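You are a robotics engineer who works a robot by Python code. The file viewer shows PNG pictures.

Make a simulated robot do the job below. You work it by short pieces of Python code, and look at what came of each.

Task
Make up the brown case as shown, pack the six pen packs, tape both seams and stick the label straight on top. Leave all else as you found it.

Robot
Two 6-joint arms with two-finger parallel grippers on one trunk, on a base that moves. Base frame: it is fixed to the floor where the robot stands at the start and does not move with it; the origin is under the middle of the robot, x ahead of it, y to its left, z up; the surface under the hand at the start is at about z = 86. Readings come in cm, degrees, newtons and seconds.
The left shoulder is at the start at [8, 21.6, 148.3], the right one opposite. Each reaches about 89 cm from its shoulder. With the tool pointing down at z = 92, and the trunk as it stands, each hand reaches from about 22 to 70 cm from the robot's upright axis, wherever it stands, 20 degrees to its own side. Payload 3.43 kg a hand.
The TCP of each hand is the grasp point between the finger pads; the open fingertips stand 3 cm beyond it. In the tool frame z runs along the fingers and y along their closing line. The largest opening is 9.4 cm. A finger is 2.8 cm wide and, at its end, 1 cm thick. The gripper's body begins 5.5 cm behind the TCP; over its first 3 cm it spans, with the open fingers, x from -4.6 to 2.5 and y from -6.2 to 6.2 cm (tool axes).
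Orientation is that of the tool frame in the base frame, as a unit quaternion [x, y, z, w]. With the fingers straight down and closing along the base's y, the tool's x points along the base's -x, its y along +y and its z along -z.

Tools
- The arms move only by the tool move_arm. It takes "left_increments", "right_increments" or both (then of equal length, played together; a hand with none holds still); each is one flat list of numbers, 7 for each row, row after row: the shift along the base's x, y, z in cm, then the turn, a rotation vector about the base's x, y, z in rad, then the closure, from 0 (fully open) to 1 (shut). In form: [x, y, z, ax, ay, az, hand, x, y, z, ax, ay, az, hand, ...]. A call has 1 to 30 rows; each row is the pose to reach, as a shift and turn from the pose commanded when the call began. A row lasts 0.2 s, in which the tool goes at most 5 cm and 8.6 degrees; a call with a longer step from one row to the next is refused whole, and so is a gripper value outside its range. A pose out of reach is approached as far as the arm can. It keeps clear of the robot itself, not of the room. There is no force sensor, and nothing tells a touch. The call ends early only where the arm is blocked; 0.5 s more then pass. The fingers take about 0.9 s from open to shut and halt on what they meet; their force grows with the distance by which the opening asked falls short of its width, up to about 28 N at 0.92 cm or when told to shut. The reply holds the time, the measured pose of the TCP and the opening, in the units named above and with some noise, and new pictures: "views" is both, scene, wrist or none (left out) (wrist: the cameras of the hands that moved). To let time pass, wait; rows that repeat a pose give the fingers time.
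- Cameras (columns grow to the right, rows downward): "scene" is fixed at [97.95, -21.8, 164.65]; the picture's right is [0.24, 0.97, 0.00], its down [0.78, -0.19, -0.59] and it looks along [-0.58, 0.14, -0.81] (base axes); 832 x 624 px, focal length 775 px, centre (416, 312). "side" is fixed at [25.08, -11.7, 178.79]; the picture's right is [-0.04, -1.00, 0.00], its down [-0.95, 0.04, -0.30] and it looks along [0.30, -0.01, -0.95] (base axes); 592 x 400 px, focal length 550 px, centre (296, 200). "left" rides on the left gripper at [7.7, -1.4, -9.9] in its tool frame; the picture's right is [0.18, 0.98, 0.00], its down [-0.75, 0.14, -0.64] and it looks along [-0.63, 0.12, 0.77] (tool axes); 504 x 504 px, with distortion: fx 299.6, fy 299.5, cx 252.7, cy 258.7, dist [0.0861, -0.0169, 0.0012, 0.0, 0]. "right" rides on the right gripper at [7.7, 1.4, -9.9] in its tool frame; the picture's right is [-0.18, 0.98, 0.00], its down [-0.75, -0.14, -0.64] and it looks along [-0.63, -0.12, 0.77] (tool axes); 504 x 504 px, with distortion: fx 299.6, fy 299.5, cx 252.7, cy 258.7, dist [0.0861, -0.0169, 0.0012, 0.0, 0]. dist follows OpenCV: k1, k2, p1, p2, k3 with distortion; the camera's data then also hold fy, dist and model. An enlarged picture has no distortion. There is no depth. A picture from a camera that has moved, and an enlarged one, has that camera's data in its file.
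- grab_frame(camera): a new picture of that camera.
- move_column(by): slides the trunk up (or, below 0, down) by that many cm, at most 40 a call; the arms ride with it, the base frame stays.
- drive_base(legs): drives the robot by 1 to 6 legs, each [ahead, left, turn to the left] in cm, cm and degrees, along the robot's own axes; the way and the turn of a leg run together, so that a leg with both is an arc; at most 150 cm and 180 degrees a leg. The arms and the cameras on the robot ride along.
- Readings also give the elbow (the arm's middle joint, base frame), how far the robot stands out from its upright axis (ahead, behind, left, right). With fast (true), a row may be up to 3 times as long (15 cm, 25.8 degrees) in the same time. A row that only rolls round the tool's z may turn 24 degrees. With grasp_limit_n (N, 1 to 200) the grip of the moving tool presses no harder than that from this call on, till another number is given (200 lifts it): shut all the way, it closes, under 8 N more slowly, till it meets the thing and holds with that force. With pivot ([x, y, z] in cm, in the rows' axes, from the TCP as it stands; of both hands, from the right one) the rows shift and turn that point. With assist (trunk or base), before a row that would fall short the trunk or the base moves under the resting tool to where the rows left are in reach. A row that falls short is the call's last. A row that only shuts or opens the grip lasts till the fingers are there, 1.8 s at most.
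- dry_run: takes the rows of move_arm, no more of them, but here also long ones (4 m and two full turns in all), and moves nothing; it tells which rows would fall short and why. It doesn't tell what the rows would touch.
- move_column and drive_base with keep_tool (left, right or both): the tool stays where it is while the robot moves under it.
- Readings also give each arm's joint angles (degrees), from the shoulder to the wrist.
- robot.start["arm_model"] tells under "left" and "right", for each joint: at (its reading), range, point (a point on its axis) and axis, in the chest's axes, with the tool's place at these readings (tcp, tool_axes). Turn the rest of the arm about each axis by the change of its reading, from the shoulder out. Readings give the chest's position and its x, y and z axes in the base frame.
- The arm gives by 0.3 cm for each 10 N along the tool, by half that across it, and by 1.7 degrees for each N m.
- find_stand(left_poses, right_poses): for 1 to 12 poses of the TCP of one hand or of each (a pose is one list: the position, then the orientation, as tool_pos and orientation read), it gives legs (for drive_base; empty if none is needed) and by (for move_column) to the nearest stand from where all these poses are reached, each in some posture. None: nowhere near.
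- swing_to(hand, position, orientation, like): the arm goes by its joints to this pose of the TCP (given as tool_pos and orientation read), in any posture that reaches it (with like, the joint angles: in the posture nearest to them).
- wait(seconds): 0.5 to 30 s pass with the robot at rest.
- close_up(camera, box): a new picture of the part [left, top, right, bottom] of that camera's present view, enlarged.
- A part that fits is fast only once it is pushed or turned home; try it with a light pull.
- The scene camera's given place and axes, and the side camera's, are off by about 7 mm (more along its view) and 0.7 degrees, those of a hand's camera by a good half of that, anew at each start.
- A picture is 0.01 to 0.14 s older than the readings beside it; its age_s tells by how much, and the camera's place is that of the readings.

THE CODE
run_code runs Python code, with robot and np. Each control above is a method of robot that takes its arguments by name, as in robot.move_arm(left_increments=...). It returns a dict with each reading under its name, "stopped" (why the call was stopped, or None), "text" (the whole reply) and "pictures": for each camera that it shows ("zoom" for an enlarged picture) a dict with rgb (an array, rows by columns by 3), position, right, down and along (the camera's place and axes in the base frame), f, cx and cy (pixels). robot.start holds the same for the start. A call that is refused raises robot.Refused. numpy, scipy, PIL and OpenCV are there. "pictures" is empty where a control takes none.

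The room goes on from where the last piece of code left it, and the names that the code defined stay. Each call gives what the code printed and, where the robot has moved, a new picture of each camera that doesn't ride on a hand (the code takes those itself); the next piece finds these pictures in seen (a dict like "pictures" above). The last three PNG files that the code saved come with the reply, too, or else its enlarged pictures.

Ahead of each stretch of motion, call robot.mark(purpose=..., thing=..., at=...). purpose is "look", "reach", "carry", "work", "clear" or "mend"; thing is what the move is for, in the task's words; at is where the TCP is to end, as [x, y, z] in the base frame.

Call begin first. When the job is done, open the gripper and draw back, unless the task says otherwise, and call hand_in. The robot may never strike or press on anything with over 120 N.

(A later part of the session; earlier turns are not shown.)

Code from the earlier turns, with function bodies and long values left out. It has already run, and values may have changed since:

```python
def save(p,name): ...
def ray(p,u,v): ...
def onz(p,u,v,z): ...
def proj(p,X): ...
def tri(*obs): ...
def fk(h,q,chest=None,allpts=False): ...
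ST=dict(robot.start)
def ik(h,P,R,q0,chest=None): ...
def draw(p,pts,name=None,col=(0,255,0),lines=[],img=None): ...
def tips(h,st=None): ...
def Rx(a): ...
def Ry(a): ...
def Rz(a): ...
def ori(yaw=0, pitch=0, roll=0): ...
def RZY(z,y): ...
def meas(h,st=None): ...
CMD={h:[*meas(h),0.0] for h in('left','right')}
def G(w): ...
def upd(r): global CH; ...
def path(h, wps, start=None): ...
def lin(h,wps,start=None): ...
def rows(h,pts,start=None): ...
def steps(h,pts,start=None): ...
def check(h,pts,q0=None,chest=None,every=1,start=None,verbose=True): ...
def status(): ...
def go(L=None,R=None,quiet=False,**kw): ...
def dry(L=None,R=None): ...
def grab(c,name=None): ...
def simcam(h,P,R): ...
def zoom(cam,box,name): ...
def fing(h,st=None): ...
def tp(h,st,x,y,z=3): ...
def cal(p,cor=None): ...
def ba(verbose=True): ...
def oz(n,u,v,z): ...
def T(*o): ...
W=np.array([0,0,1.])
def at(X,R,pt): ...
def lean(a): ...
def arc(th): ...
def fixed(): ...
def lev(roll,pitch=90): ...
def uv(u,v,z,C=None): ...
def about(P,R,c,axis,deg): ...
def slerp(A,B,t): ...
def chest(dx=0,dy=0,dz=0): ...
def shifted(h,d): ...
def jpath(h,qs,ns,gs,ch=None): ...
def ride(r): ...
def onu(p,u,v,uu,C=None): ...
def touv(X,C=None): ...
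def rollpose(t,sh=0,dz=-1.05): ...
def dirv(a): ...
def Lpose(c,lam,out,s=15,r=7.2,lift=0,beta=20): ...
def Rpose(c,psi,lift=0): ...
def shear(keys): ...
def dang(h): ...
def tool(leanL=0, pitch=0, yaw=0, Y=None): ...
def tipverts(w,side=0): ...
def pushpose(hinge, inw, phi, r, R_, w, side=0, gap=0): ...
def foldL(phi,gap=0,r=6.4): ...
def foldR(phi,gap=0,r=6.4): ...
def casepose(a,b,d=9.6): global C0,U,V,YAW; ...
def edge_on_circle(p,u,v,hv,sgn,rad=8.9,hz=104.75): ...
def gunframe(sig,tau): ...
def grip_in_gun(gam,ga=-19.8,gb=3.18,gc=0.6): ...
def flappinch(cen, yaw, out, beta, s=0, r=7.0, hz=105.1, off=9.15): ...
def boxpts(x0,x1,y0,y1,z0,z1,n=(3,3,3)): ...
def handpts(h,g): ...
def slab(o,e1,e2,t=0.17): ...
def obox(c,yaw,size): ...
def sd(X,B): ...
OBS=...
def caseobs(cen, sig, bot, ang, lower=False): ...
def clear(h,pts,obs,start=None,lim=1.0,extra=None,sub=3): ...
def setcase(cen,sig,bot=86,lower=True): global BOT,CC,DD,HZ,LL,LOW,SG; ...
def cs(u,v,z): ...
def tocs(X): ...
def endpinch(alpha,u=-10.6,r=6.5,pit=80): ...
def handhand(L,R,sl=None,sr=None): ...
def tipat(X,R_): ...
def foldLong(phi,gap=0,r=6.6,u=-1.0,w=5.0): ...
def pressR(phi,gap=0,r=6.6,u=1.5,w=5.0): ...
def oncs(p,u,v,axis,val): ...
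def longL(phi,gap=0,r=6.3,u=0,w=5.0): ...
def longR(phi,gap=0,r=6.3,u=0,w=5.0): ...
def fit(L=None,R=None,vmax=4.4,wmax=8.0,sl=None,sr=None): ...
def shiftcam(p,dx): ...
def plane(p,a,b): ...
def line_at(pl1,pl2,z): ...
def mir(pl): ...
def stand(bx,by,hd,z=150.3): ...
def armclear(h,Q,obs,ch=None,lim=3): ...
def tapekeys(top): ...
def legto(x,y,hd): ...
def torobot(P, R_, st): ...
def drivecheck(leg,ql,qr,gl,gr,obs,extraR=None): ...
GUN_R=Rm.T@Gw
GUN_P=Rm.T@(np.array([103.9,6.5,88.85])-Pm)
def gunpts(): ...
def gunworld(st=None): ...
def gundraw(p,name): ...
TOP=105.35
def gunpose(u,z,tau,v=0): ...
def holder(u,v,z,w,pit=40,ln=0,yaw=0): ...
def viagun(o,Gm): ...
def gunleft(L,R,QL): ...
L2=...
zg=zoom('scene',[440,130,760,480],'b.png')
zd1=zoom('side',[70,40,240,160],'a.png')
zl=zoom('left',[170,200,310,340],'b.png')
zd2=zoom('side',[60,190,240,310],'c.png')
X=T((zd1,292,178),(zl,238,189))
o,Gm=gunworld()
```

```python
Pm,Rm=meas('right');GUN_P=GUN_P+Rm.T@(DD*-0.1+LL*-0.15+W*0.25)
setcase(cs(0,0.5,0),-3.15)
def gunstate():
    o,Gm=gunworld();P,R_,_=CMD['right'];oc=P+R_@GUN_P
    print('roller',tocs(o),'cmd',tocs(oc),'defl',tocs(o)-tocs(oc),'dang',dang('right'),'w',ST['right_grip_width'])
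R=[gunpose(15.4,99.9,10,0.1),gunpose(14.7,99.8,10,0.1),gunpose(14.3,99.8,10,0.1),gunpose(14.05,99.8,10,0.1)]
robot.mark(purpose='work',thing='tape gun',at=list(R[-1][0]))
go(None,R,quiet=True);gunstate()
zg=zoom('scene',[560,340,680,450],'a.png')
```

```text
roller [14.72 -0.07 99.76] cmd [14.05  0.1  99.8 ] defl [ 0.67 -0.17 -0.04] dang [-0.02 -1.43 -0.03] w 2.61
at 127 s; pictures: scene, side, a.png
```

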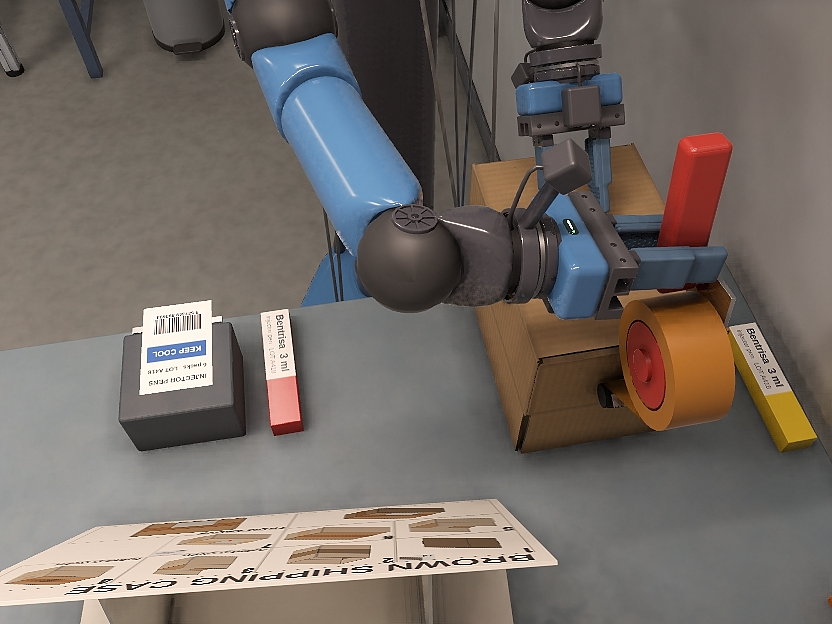

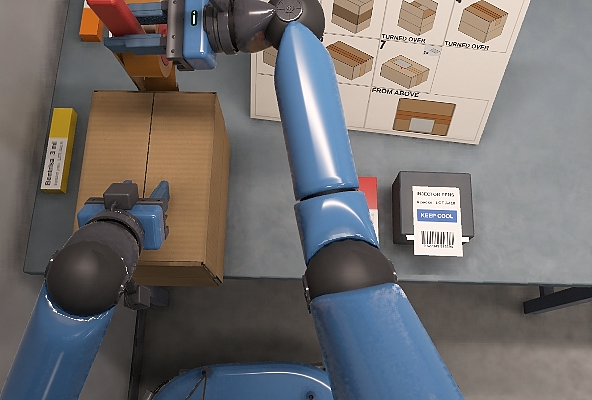

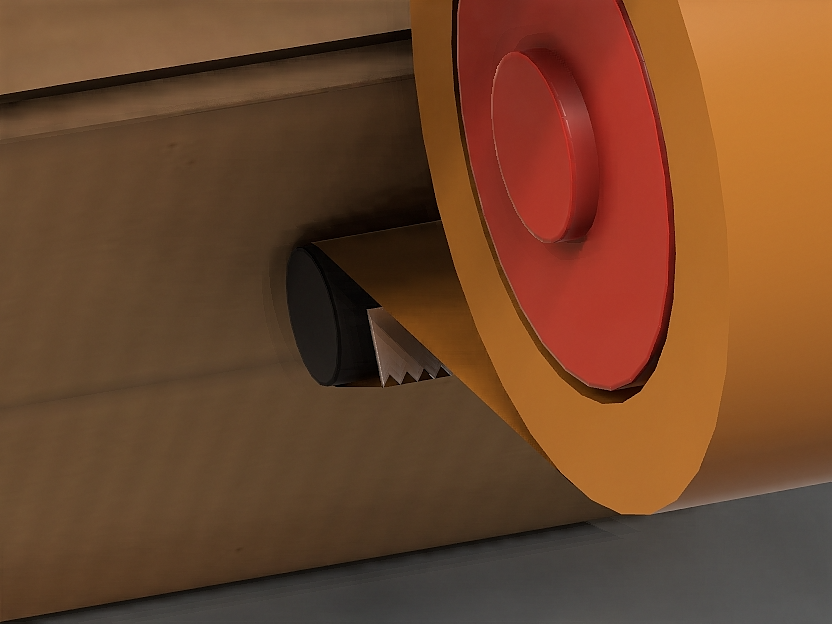

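```python
status()
S,D=fixed()
grab('scene','s.png'); zoom('scene',[480,260,780,485],'z.png'); grab('right','r.png')
```

```text
left [ 48.34   7.2  108.55] err [ 0.11 -0.44  0.67] ang 0.5 w 3.97 q [-30. -11.   0. 126. -17. -78.  24.]
right [ 66.9    6.33 119.83] err [ 0.16 -0.2  -0.05] ang 1.4 w 2.61 q [ -8.  31.   0.  68.  80. -78.  89.]
t 127.4 chest [3.63, -0.17, 150.32]
at 127 s; pictures: s.png, z.png, r.png
```

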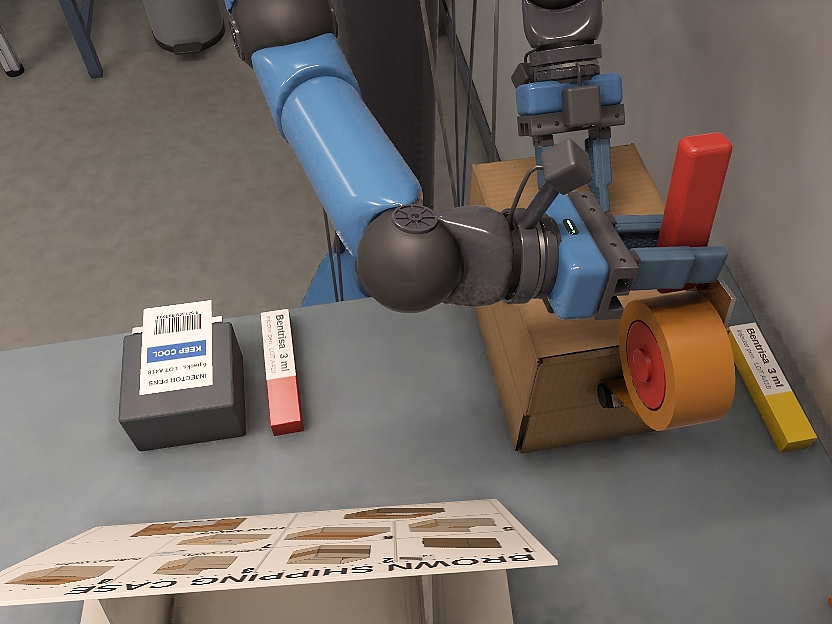

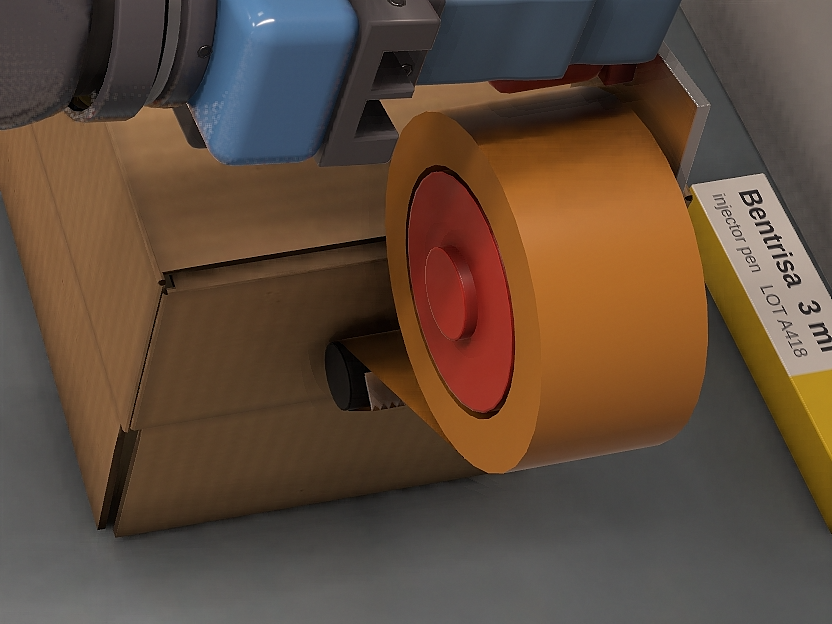

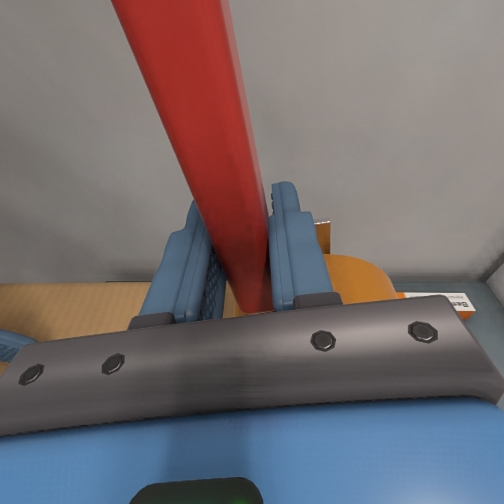

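```python
R=path('right',[(*gunpose(14.0,103.6,10,0.1),4)])
check('right',R)
robot.mark(purpose='work',thing='tape on the bottom seam',at=list(map(float,R[-1][0])))
go(None,R); gunstate()
zoom('scene',[560,340,690,450],'z.png')
```

```text
right n 4 step 1.0 0.0 bad [] 
  min [ -8.  32.   0.  69.  79. -80.  93.] max [ -8.  32.   0.  73.  79. -79.  97.] end [ -8.  32.   0.  73.  79. -80.  97.]
left [ 48.34   7.2  108.55] err [ 0.11 -0.44  0.67] ang 0.4 w 3.97 q [-30. -11.   0. 126. -17. -78.  24.]
right [ 66.7    6.2  123.64] err [ 0.01 -0.33 -0.04] ang 1.5 w 2.61 q [ -8.  32.   0.  74.  79. -80.  96.]
t 128.6 chest [3.64, -0.16, 150.32]
roller [ 14.54  -0.21 103.58] cmd [ 14.    0.1 103.6] defl [ 0.54 -0.31 -0.02] dang [-0.   -1.47 -0.38] w 2.61
at 129 s; pictures: scene, side, z.png
```

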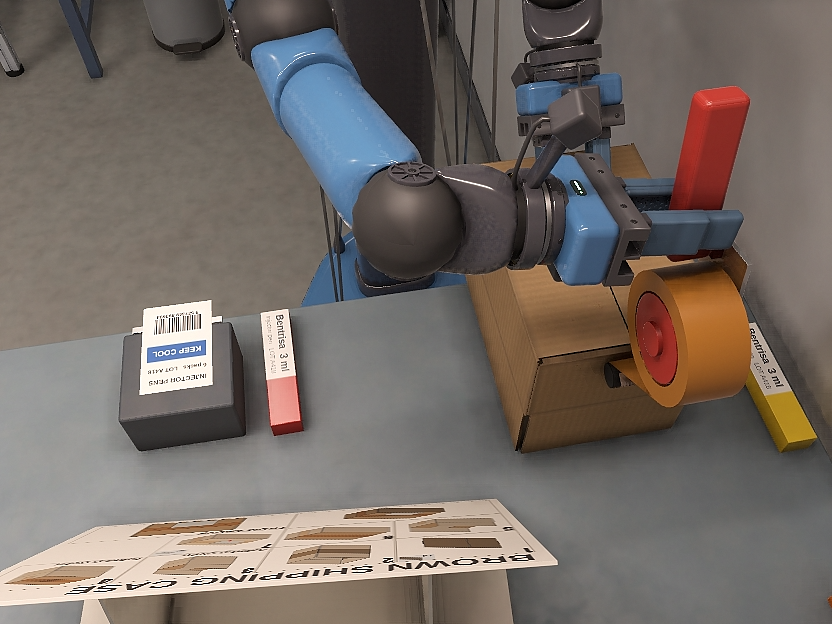

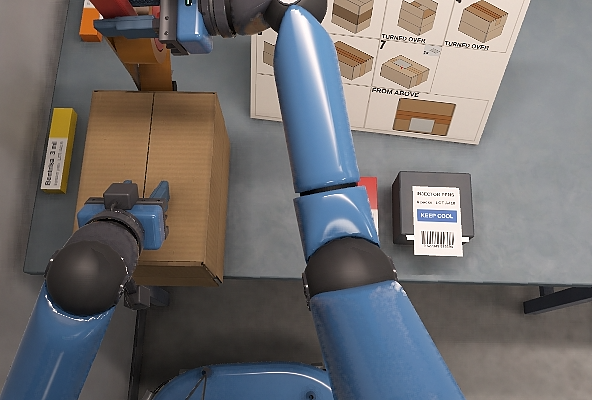

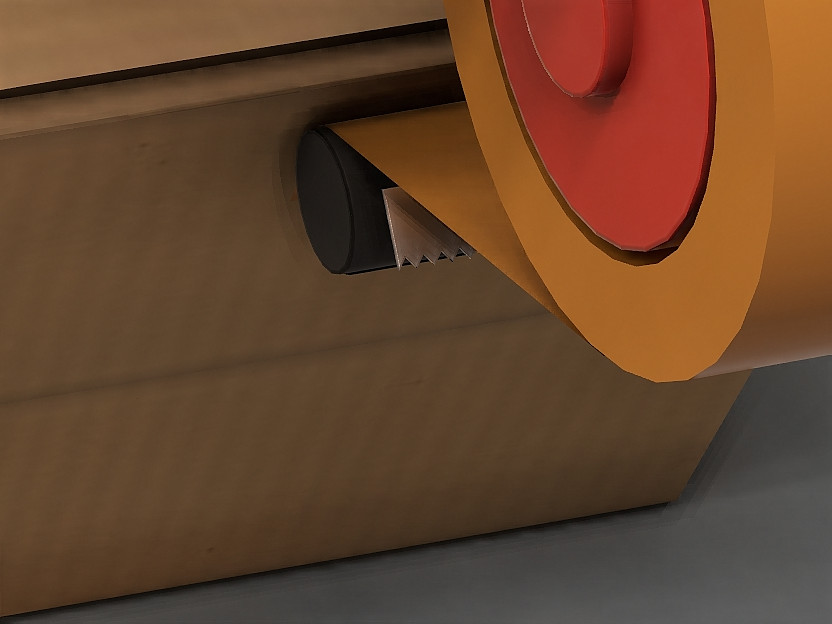

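```python
zoom('scene',[590,350,660,410],'z1.png'); zoom('side',[100,40,200,110],'z2.png'); grab('left','l.png')
import os,glob
print(sorted(glob.glob('*.png'),key=os.path.getmtime)[-40:], os.getcwd())
```

```text
['b.png', 'c.png', 'a.png', 's.png', 'r.png', 'z.png', 'z1.png', 'z2.png', 'l.png'] /workdir/runs/start0
at 129 s; pictures: z1.png, z2.png, l.png
```

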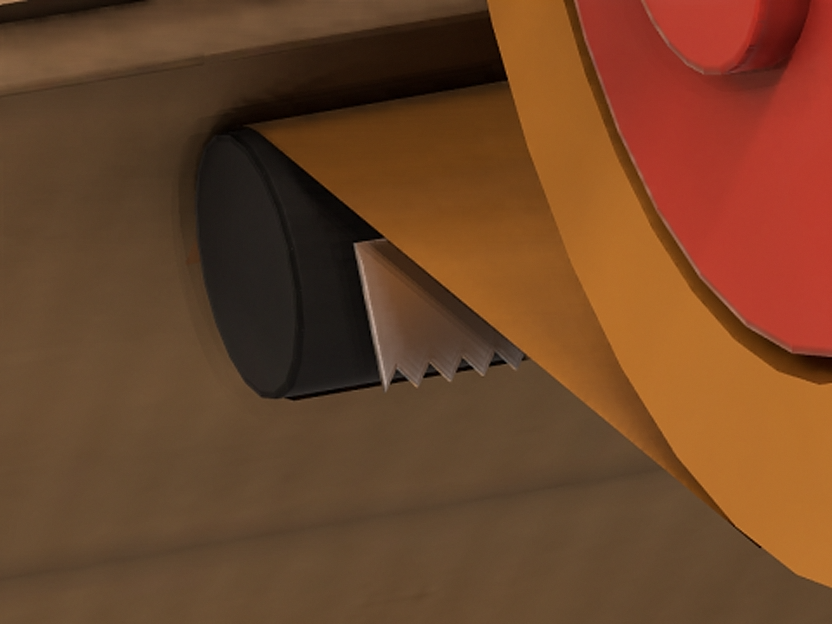

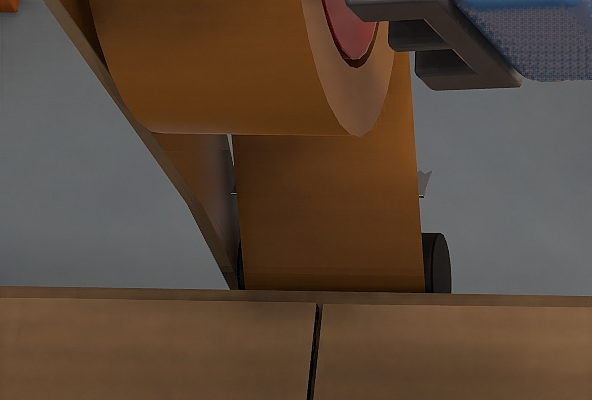

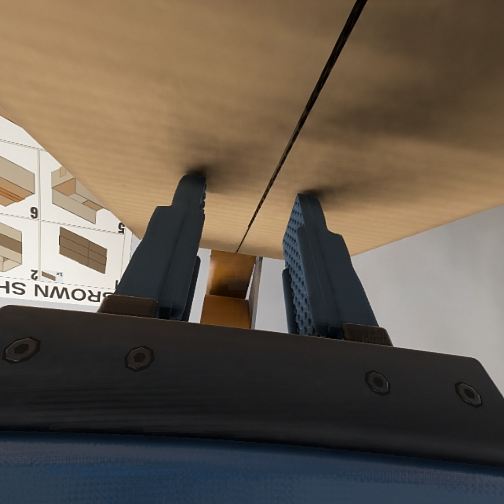

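```python
print(OBS.keys()); print(GUN_P,GUN_R)
for tau in (-10,-20,-30):
    R=path('right',[(*gunpose(15.2,102.5,5,0.1),2),(*gunpose(15.3,99.9,tau,0.1),5),(*gunpose(14.1,99.8,tau,0.1),2)])
    _,R=fit(None,R)
    Q=check('right',R); print(R[-1][0]); clear('right',R,OBS,lim=4,extra=gunpts()); 
    try: armclear('right',Q,OBS)
    except Exception as e: print(e)
zoom('left',[190,230,290,330],'z.png')
```

```text
dict_keys(['table', 'card', 'disp', 'wall', 'back'])
[-19.55  -3.09   3.48] [[-0.99 -0.   -0.14]
 [-0.    1.    0.  ]
 [ 0.14  0.   -0.99]]
right n 9 step 1.7 3.0 bad [(6, 0.6, 2), (7, 0.4, 0)] 
  min [ -8.  35.   0.   2.  79. -80.  77.] max [ -7.  64.   0.  68.  86. -79.  97.] end [ -7.  64.   0.   2.  86. -79.  77.]
[ 73.68   6.15 118.82]
   right clear
   arm right clear
right n 9 step 2.6 5.0 bad [(4, 1.3, 20), (5, 3.1, 4), (6, 3.9, 4), (7, 3.7, 0), (8, 3.1, 0)] 
  min [ -8.  35.   0.  12.  79. -80.  84.] max [ -6.  60.   0.  68.  85. -77.  97.] end [ -6.  59.   0.  12.  84. -78.  93.]
[ 76.88   5.97 117.41]
   right clear
   arm right clear
right n 9 step 3.5 7.0 bad [(3, 0.4, 35), (4, 3.5, 6), (5, 6.0, 6), (6, 7.2, 6), (7, 7.0, 0), (8, 6.3, 0)] 
  min [ -8.  35.   0.  12.  79. -80.  83.] max [ -6.  60.   0.  68.  85. -75. 103.] end [ -6.  59.   0.  12.  84. -76. 102.]
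[ 79.78   5.81 115.47]
   right ('body', 'card') {5: 3.2, 6: 2.7, 7: 2.7, 8: 2.8}
   right ('wrist', 'card') {5: 2.2, 6: 1.1, 7: 1.2, 8: 1.6}
   arm right clear
at 129 s; pictures: z.png
```

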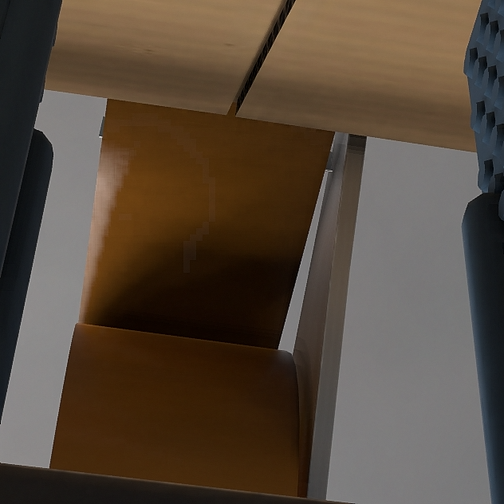

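```python
R=path('right',[(*gunpose(15.0,102.6,8,0.25),2),(*gunpose(15.0,100.0,0,0.25),3),(*gunpose(13.4,99.8,0,0.25),3)])
Q=check('right',R)
robot.mark(purpose='mend',thing='tape end on the far wall of the case',at=list(map(float,R[-1][0])))
go(None,R); gunstate()
zoom('scene',[570,360,690,450],'z.png')
```

```text
right n 8 step 1.7 2.7 bad [] 
  min [ -8.  34.   0.  49.  79. -80.  92.] max [ -7.  42.   0.  70.  82. -79.  97.] end [ -8.  38.   0.  55.  81. -79.  95.]
left [ 48.34   7.19 108.56] err [ 0.11 -0.45  0.68] ang 0.4 w 3.97 q [-30. -11.   0. 126. -17. -78.  24.]
right [ 69.72   6.2  119.61] err [ 0.13 -0.33 -0.04] ang 2.2 w 2.66 q [ -7.  38.   0.  56.  81. -80.  94.]
t 130.6 chest [3.65, -0.17, 150.32]
roller [14.29 -0.07 99.66] cmd [13.4   0.25 99.8 ] defl [ 0.89 -0.32 -0.14] dang [-0.16 -2.12 -0.34] w 2.66
at 131 s; pictures: scene, side, z.png
```

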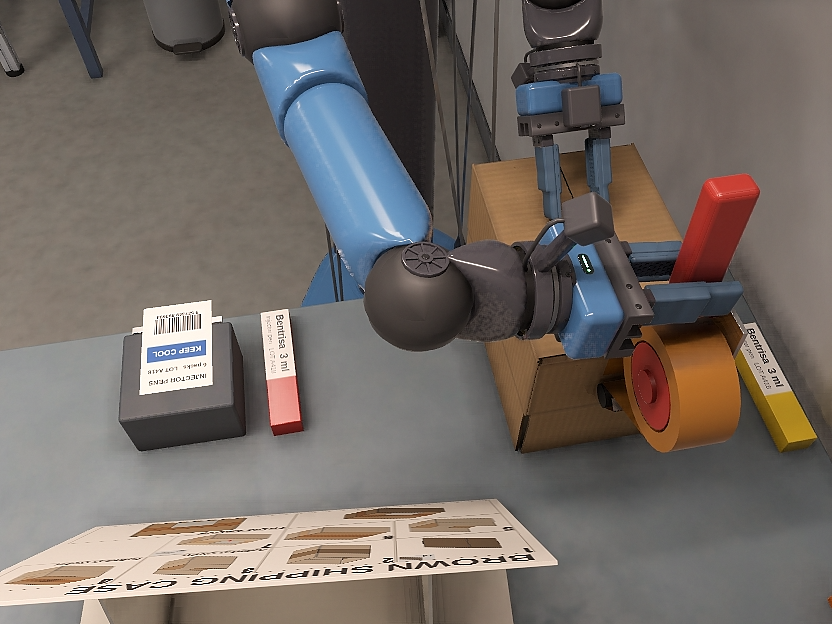

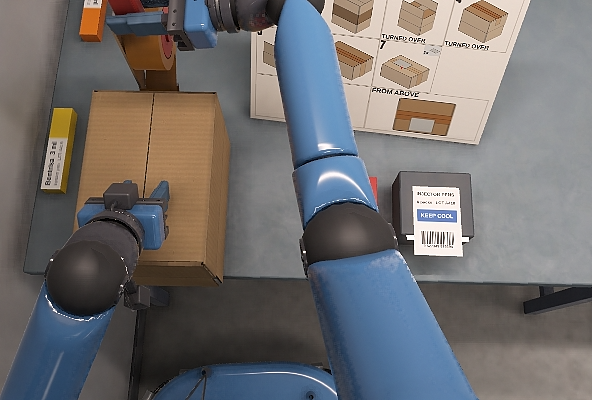

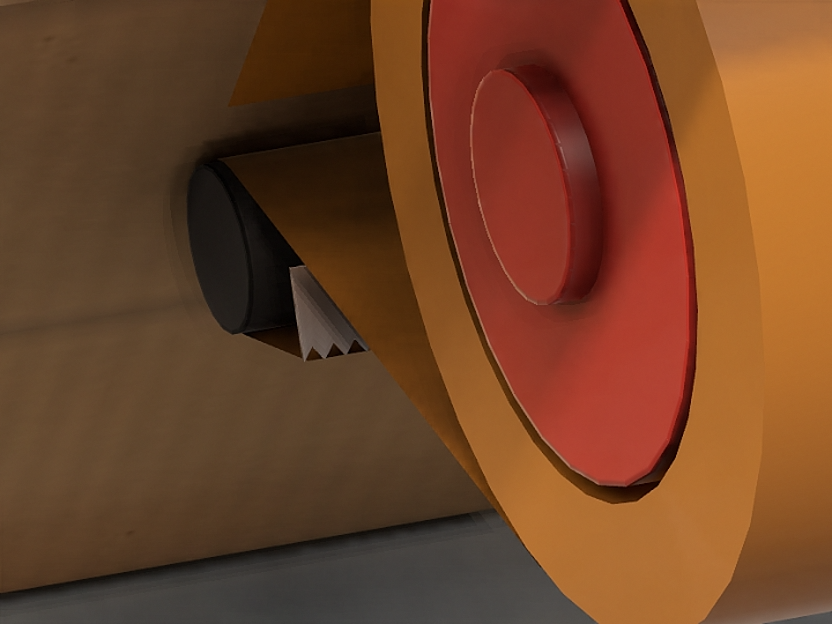

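```python
z1=zoom('scene',[570,330,670,420],'z1.png'); z2=zoom('side',[100,40,200,110],'z2.png'); z3=zoom('left',[190,230,290,330],'z3.png')
```

```text
at 131 s; pictures: z1.png, z2.png, z3.png
```

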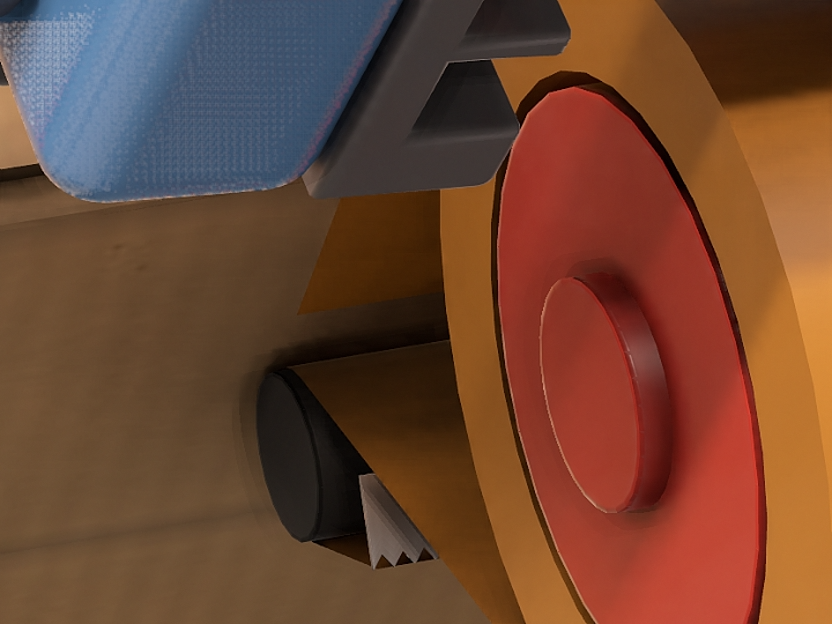

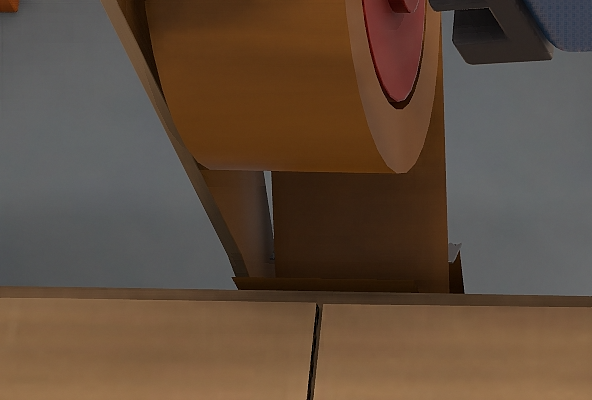

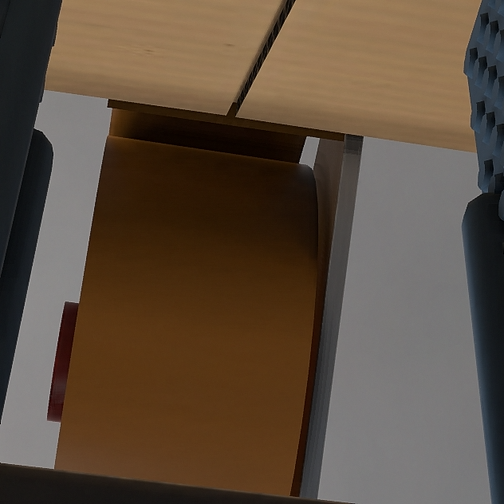

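```python
print(oncs(z1,300,314,0,13.33),oncs(z1,440,293,0,13.33),oncs(z1,342,198,0,13.33))
# top corners
A=T((z2,233,277),(z3,345,133)); B=T((z2,418,280),(z3,106,99)); 
print(A,B)
try: print(tocs(A),tocs(B))
except Exception as e: print(e)
print(oncs(z2,233,277,0,13.33),oncs(z2,418,280,0,13.33),oncs(z3,106,99,0,13.33),oncs(z3,345,133,0,13.33))
print('edge',oncs(z2,318,304,2,105.35),oncs(z2,318,291,2,105.0),oncs(z3,234,116,2,105.35))
gundraw(z1,'a.png')
```

```text
[ 13.33  -2.42 101.11] [ 13.33  -0.38 101.04] [ 13.33  -2.47 104.13]
(array([ 66.86,   9.5 , 105.07]), [0.06, 0.06]) (array([ 66.58,   4.67, 105.08]), [0.09, 0.09])
setting an array element with a sequence. The requested array has an inhomogeneous shape after 1 dimensions. The detected shape was (2,) + inhomogeneous part.
[ 13.33   2.2  105.51] [ 13.33  -2.63 105.45] [ 13.33  -2.34 105.15] [ 13.33   2.42 105.13]
edge [ 12.65  -0.05 105.35] [ 13.22   0.09 105.  ] [ 12.13   0.11 105.35]
at 131 s; pictures: a.png
```

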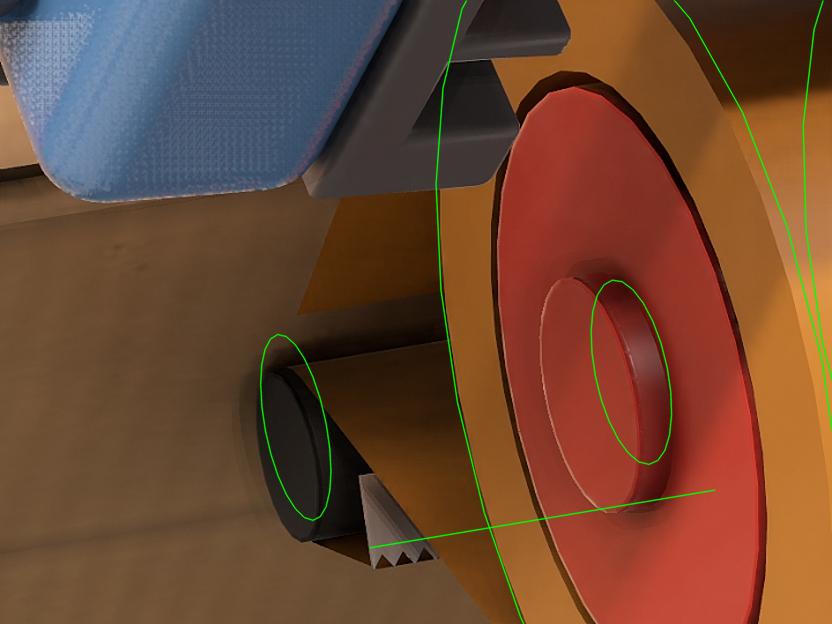

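```python
R=path('right',[(*gunpose(13.4,100.0,-7,0.25),3),(*gunpose(13.4,101.6,-10,0.25),4)])
Q=check('right',R); print(Q[:,3].round())
robot.mark(purpose='work',thing='tape on the bottom seam',at=list(map(float,R[-1][0])))
go(None,R); gunstate()
z1=zoom('scene',[570,350,690,450],'z.png')
```

```text
right n 7 step 1.0 2.3 bad [] 
  min [ -8.  41.   0.  37.  81. -81.  95.] max [ -7.  49.   0.  50.  83. -80.  98.] end [ -7.  49.   0.  38.  82. -81.  98.]
[50. 45. 41. 39. 37. 37. 38.]
left [ 48.34   7.19 108.56] err [ 0.11 -0.45  0.68] ang 0.4 w 3.97 q [-30. -11.   0. 126. -17. -78.  24.]
right [ 73.23   5.98 120.63] err [ 0.24 -0.36  0.01] ang 1.9 w 2.68 q [ -7.  49.   0.  38.  82. -81.  96.]
t 132.3 chest [3.66, -0.16, 150.32]
roller [ 14.31  -0.1  101.4 ] cmd [ 13.4    0.25 101.6 ] defl [ 0.91 -0.35 -0.2 ] dang [-0.18 -1.93 -0.2 ] w 2.68
at 132 s; pictures: scene, side, z.png
```

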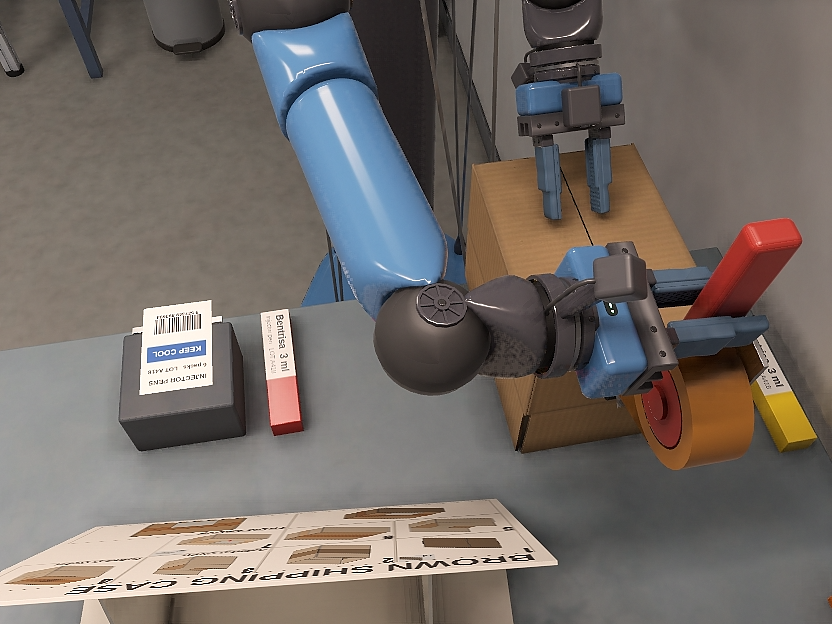

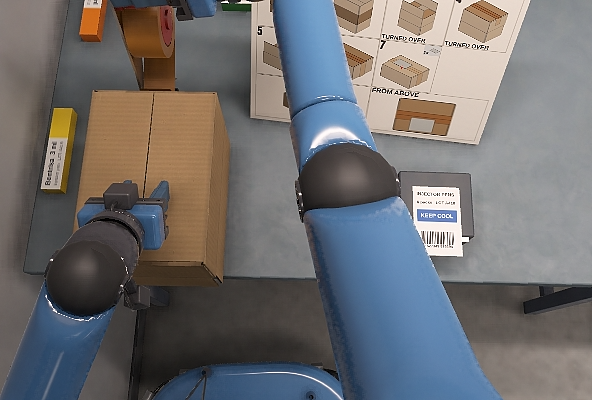

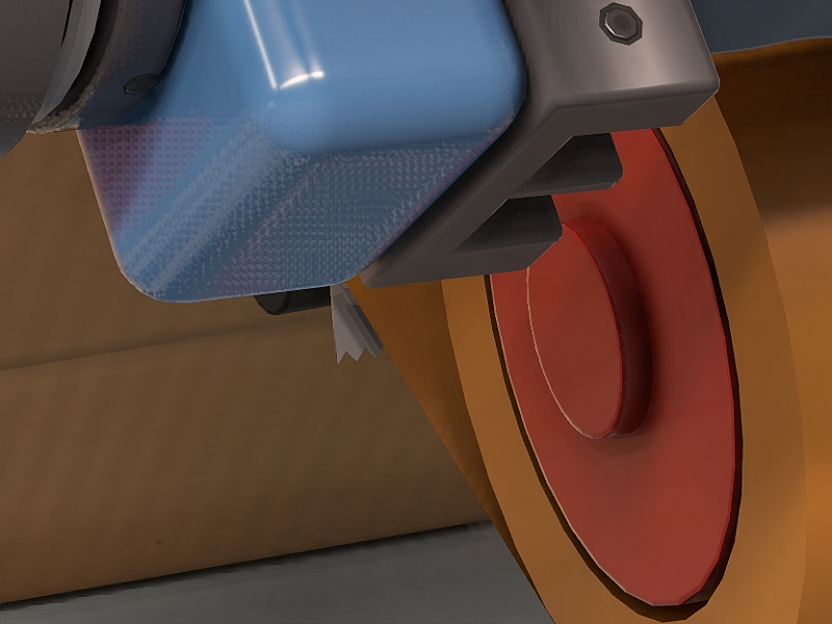

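```python
z1=zoom('scene',[590,370,660,425],'z.png')
gundraw(z1,'a.png')
for z in (101.1,99.66,98.2,97.2): print(z,np.round(proj(cal(z1),cs(13.33,-2.42,z)),0), np.round(proj(cal(S),cs(13.33,-2.42,z)),1))
z2=zoom('side',[100,30,200,100],'z2.png')
```

```text
101.1 [169.  61.] [603.3 375.4]
99.66 [136. 148.] [600.3 383. ]
98.2 [103. 233.] [597.4 390.5]
97.2 [ 81. 289.] [595.5 395.5]
at 132 s; pictures: z.png, a.png, z2.png
```

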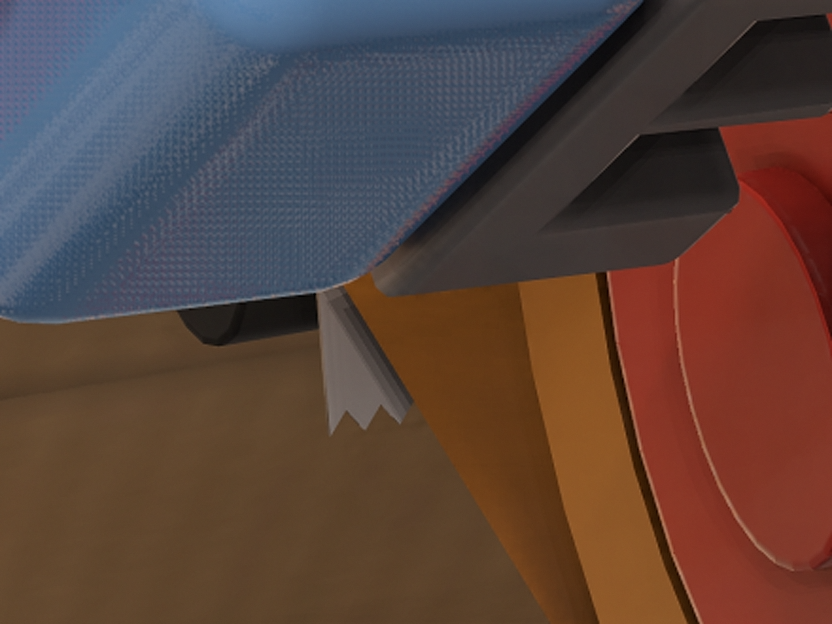

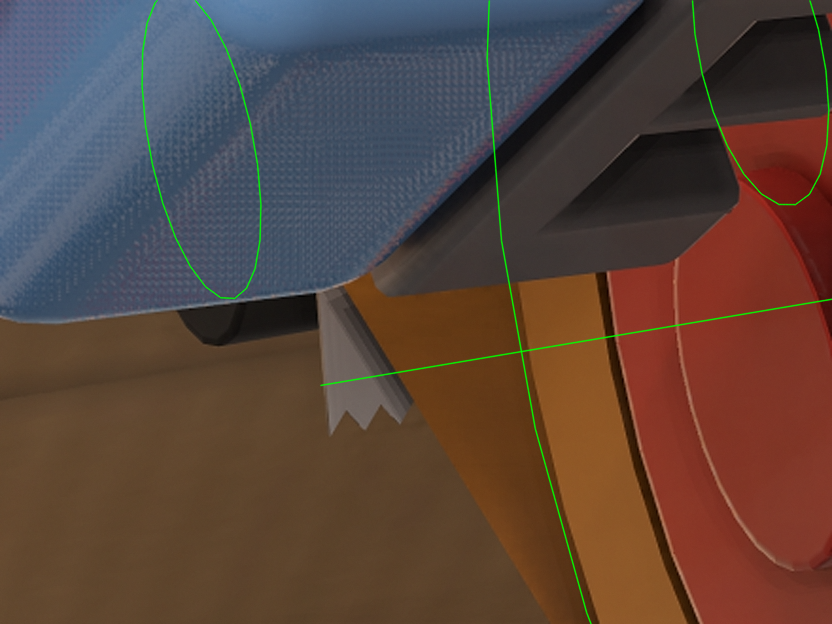

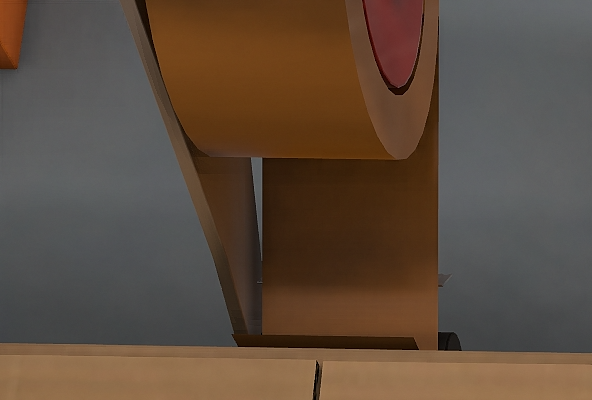

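```python
def gunrows(wp,v=0.3,start=None):
    # wp: list of (u,z,tau,nrows), first is start; linear in roller coordinates
    o=[]
    for a,b in zip(wp[:-1],wp[1:]):
        for t in np.arange(1,b[3]+1)/b[3]:
            x=np.array(a[:3])*(1-t)+np.array(b[:3])*t;o.append(gunpose(*x,v))
    return o
R=gunrows([(13.4,101.6,-10,0),(13.4,105.0,-2,4),(13.35,105.7,0,1),(13.15,106.15,2,1),(12.7,106.25,4,1),(11.5,106.25,8,2),(1.5,106.22,14,9)])
Q=check('right',R); L=[tuple(CMD['left'])]; gunleft(L,R,[np.array(ST['left_joint angles'])])
```

```text
right n 18 step 1.3 2.0 bad [] 
  min [-13.  12.   0.  45.  74. -81. 100.] max [ -7.  46.   0. 109.  82. -79. 110.] end [-13.  12.   0. 109.  74. -79. 110.]
   gun-lefthand [14.6 14.4 14.2 14.1 14.  13.8 13.3 12.7 12.1 11.   9.9  8.8  7.7  6.6  5.5  4.4  3.2  2.1] 
   gun-leftarm [28. 27. 26. 26. 25. 24. 23. 22. 20. 19. 18. 16. 15. 14. 12. 11. 10.  9.]
at 132 s; pictures: none, as the robot has not moved
```

```python
R=gunrows([(13.4,101.6,-10,0),(13.4,105.0,-2,4),(13.35,105.7,0,1),(13.15,106.15,2,1),(12.7,106.25,4,1),(11.5,106.25,8,2),(3.0,106.22,13,7)])
robot.mark(purpose='work',thing='tape on the bottom seam',at=list(map(float,R[-1][0])))
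go(None,R); gunstate()
z1=zoom('scene',[520,250,720,450],'z.png')
```

```text
left [ 48.33   7.19 108.55] err [ 0.1  -0.45  0.67] ang 0.8 w 3.97 q [-30. -11.   0. 126. -17. -78.  24.]
right [ 54.55   7.16 126.86] err [-0.12 -0.24  0.61] ang 1.2 w 2.61 q [-12.  15.   0. 106.  75. -80. 109.]
t 136.0 chest [3.33, -0.1, 150.19]
roller [  3.28   0.18 106.86] cmd [  3.     0.3  106.22] defl [ 0.28 -0.12  0.64] dang [ 0.3  -1.12 -0.27] w 2.61
at 136 s; pictures: scene, side, z.png
```

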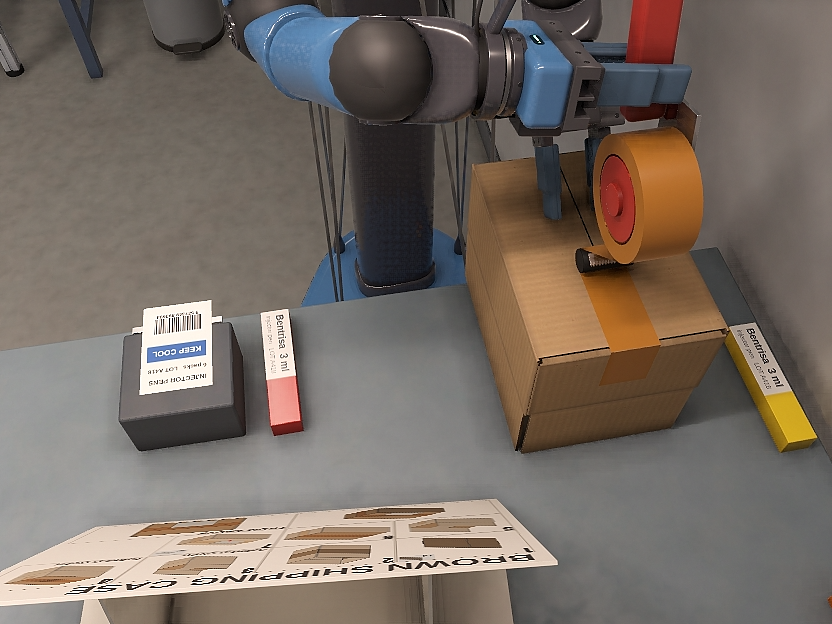

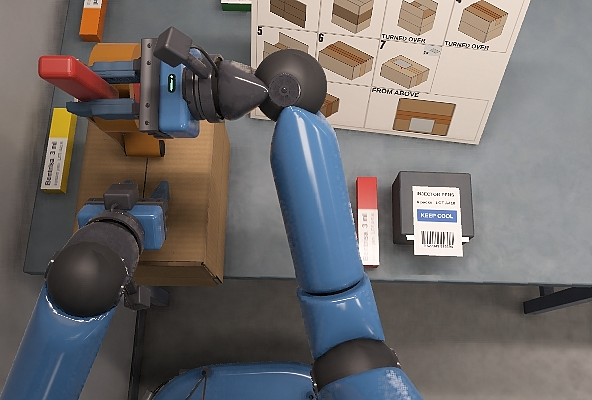

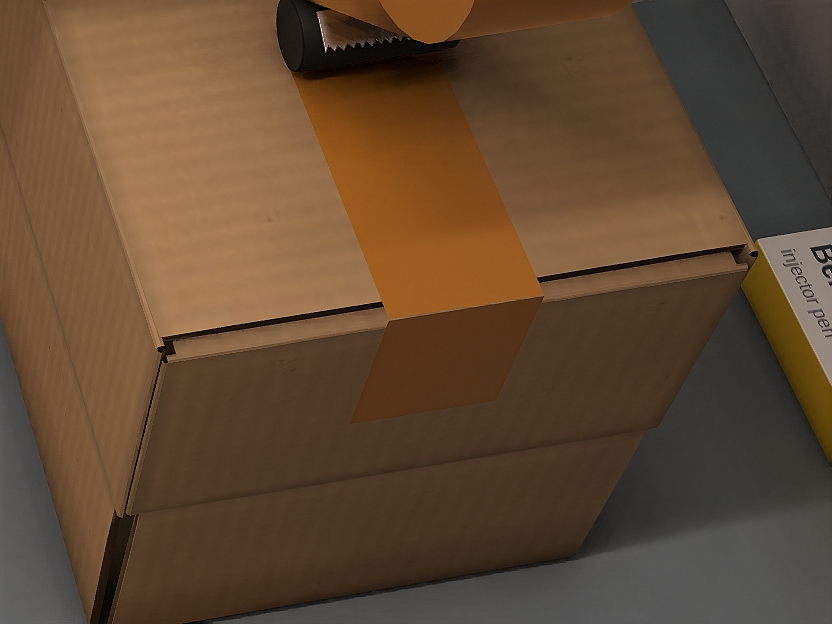

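```python
print('leg',oncs(z1,351,423,0,13.33),oncs(z1,497,400,0,13.33),'edge',oncs(z1,389,321,0,13.33),oncs(z1,543,297,0,13.33))
print(robot.start['arm_model']['right']['joints'] if 'joints' in robot.start['arm_model']['right'] else robot.start['arm_model']['right'])
def nearrun(tau,zend=99.8):
    return gunrows([(3.0,106.5,13,0),(-11.5,106.15,tau-12,10),(-12.9,106.0,tau-6,2),(-13.6,105.6,tau-3,1),(-14.0,105.0,tau,1),(-14.0,zend,tau,5)])
for tau in (50,55,60):
    R=nearrun(tau); Q=check('right',R); print(R[-1][0])
    Q=check('right',R,chest=stand(-6,-0.3,0.4,150.2))
```

```text
leg [13.33 -2.44 99.16] [13.33  2.4  99.04] edge [ 13.33  -2.48 105.1 ] [ 13.33   2.29 105.02]
{'at': [-13.88, 11.05, 0.0, 104.27, 0.0, -115.16, 13.88], 'range': [[-107.0, 107.0], [-66.0, 124.0], [0.0, 0.0], [2.0, 147.0], [-164.0, 164.0], [-115.0, 115.0], [-172.0, 172.0]], 'point': [[7.96, -21.57, 10.21], [7.97, -21.57, 0.02], [9.99, -21.07, -10.65], [18.24, -19.03, -34.84], [28.7, -16.45, -33.84], [47.65, -11.76, -24.6], [47.66, -11.76, -31.6]], 'axis': [[0.0002, 0.0, -1.0], [0.2399, -0.9708, 0.0], [0.0, 0.0, 0.0], [0.2399, -0.9708, 0.0], [0.8775, 0.2169, 0.4278], [0.2399, -0.9708, 0.0001], [0.0028, 0.0006, -1.0]], 'slides': [False, False, False, False, False, False, False], 'tcp': [47.7, -11.75, -45.1], 'tool_axes': [[-1.0, 0.0, -0.0028], [0.0, 1.0, 0.0006], [0.0028, 0.0006, -1.0]]}
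right n 19 step 2.3 3.0 bad [] 
  min [-43. -33.   0. 110.  64. -79.  54.] max [-13.  12.   0. 139.  76. -39. 109.] end [-43. -33.   0. 128.  76. -39.  54.]
[ 25.96   8.98 114.9 ]
right n 19 step 2.3 3.0 bad [] 
  min [-27. -20.   0.  90.  69. -79.  56.] max [-10.  25.   0. 129.  76. -55. 102.] end [-27. -20.   0. 120.  76. -55.  56.]
right n 19 step 2.5 3.0 bad [] 
  min [-47. -35.   0. 110.  64. -79.  44.] max [-13.  12.   0. 138.  79. -33. 109.] end [-47. -35.   0. 126.  79. -33.  44.]
[ 24.69   9.05 113.69]
right n 19 step 2.5 3.0 bad [] 
  min [-29. -22.   0.  90.  69. -79.  47.] max [-10.  25.   0. 129.  79. -52. 102.] end [-29. -22.   0. 119.  79. -52.  47.]
right n 19 step 2.7 3.5 bad [] 
  min [-51. -36.   0. 111.  65. -79.  33.] max [-13.  11.   0. 137.  85. -28. 108.] end [-51. -36.   0. 124.  85. -28.  33.]
[ 23.54   9.11 112.38]
right n 19 step 2.7 3.5 bad [] 
  min [-31. -24.   0.  91.  70. -79.  38.] max [-10.  25.   0. 128.  82. -49. 101.] end [-31. -24.   0. 117.  82. -49.  38.]
at 136 s; pictures: none, as the robot has not moved
```

```python
for tau in (52,57):
    R=nearrun(tau); dry(None,R)
R=nearrun(55)
for (u,v,pit,ln,yaw) in [(-4,6.8,20,22,-90),(0,6.8,20,22,-90),(3,6.8,25,22,-90),(-4,7,35,30,0),(2,7,35,30,0),(0,7,30,25,-45)]:
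    H=holder(u,v,TOP-0.55,0.5,pit,ln,yaw); print((u,v,pit,ln,yaw),H[0])
    Q=check('left',[H]); gunleft([H],R,Q); clear('left',[H],OBS,start=H,lim=3); armclear('left',Q,OBS)
```

```text
right hand would fall short: row 5, 6, 7, 8, 9, 10, 11, 12, 13, 14, 15, 16, 17, 18, 19 (row 5: the arm would meet the other arm; short by 0.5 cm and 1.0 degrees; no clear posture reaches the last pose from here; it does with the base 0.0 cm ahead and 10.0 to the left; with assist the robot looks for a place from which the rows are in reach)
right hand would fall short: row 5, 6, 7, 8, 9, 10, 11, 12, 13, 14, 15, 16, 17, 18, 19 (row 5: the arm would meet the other arm; short by 1.4 cm and 2.0 degrees; no clear posture reaches the last pose from here; it does with the base 0.0 cm ahead and 10.0 to the left; it does with the tool turned by [-25.0, 6.0, 16.0] degrees about the base axes; with assist the robot looks for a place from which the rows are in reach)
(-4, 6.8, 20, 22, -90) [ 49.52  14.78 108.26]
left n 1 step 7.3 89.8 bad [] 
  min [   2.   -2.    0.  121.   24. -100.  -91.] max [   2.   -2.    0.  121.   24. -100.  -91.] end [   2.   -2.    0.  121.   24. -100.  -91.]
   gun-lefthand [2.8 1.8 1.5 1.3 1.4 1.6 2.  1.8 1.8 2.4 2.9 3.8 4.7 5.2 5.  4.9 4.8 4.8 4.9] 
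   gun-leftarm [9. 7. 7. 7. 6. 6. 6. 6. 5. 5. 5. 5. 5. 5. 5. 5. 5. 5. 5.]
   left clear
   arm left clear
(0, 6.8, 20, 22, -90) [ 53.51  14.56 108.26]
left n 1 step 8.7 89.8 bad [] 
  min [  1.   4.   0. 114.  24. -99. -91.] max [  1.   4.   0. 114.  24. -99. -91.] end [  1.   4.   0. 114.  24. -99. -91.]
   gun-lefthand [1.3 1.4 1.6 1.9 2.1 1.7 1.7 2.4 3.4 4.7 5.7 6.3 7.1 7.8 7.8 7.8 7.9 8.  8. ] 
   gun-leftarm [7. 7. 6. 6. 6. 6. 6. 5. 5. 5. 5. 5. 5. 5. 5. 5. 5. 5. 5.]
   left clear
   arm left clear
(3, 6.8, 25, 22, -90) [ 56.21  14.41 108.25]
left n 1 step 10.5 90.0 bad [] 
  min [  1.   6.   0. 111.  24. -93. -93.] max [  1.   6.   0. 111.  24. -93. -93.] end [  1.   6.   0. 111.  24. -93. -93.]
   gun-lefthand [1.6 1.7 1.8 2.  1.7 1.8 2.5 3.4 4.7 6.2 6.9 7.7 8.6 9.3 9.3 9.5 9.6 9.7 9.9] 
   gun-leftarm [7. 7. 6. 6. 6. 6. 6. 5. 5. 5. 5. 5. 5. 5. 5. 5. 5. 5. 5.]
   left clear
   arm left clear
(-4, 7, 35, 30, 0) [ 48.84  15.6  108.14]
left n 1 step 8.0 30.3 bad [] 
  min [ 10. -10.   0. 122.  37. -86. -16.] max [ 10. -10.   0. 122.  37. -86. -16.] end [ 10. -10.   0. 122.  37. -86. -16.]
   gun-lefthand [3.6 2.6 2.2 2.1 2.  2.2 2.5 3.  3.4 3.4 3.6 3.9 4.4 4.7 4.5 4.4 4.3 4.3 4.5] 
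   gun-leftarm [14. 13. 12. 11. 10. 10.  9.  9.  8.  8.  7.  7.  6.  6.  6.  6.  6.  6.  6.]
   left clear
   arm left clear
(2, 7, 35, 30, 0) [ 54.84  15.27 108.14]
left n 1 step 10.1 30.3 bad [] 
  min [  7.  -0.   0. 113.  36. -85. -15.] max [  7.  -0.   0. 113.  36. -85. -15.] end [  7.  -0.   0. 113.  36. -85. -15.]
   gun-lefthand [2.1 2.2 2.6 2.9 3.4 3.4 3.5 4.  4.7 5.7 6.3 6.6 6.7 7.  7.  6.9 6.7 6.7 6.6] 
   gun-leftarm [11. 11. 10. 10.  9.  9.  8.  8.  8.  7.  7.  7.  6.  5.  6.  6.  5.  5.  5.]
   left clear
   arm left clear
(0, 7, 30, 25, -45) [ 53.14  15.54 107.99]
left n 1 step 9.3 49.9 bad [] 
  min [  5.  -1.   0. 116.  29. -89. -54.] max [  5.  -1.   0. 116.  29. -89. -54.] end [  5.  -1.   0. 116.  29. -89. -54.]
   gun-lefthand [2.  1.8 2.1 2.4 2.6 2.7 2.6 2.9 3.6 4.5 5.2 6.  6.8 7.6 7.8 7.9 8.  8.  8.2] 
   gun-leftarm [10.  9.  9.  8.  8.  8.  7.  7.  7.  6.  6.  6.  6.  5.  5.  5.  5.  5.  5.]
   left clear
   arm left clear
at 136 s; pictures: scene, side
```

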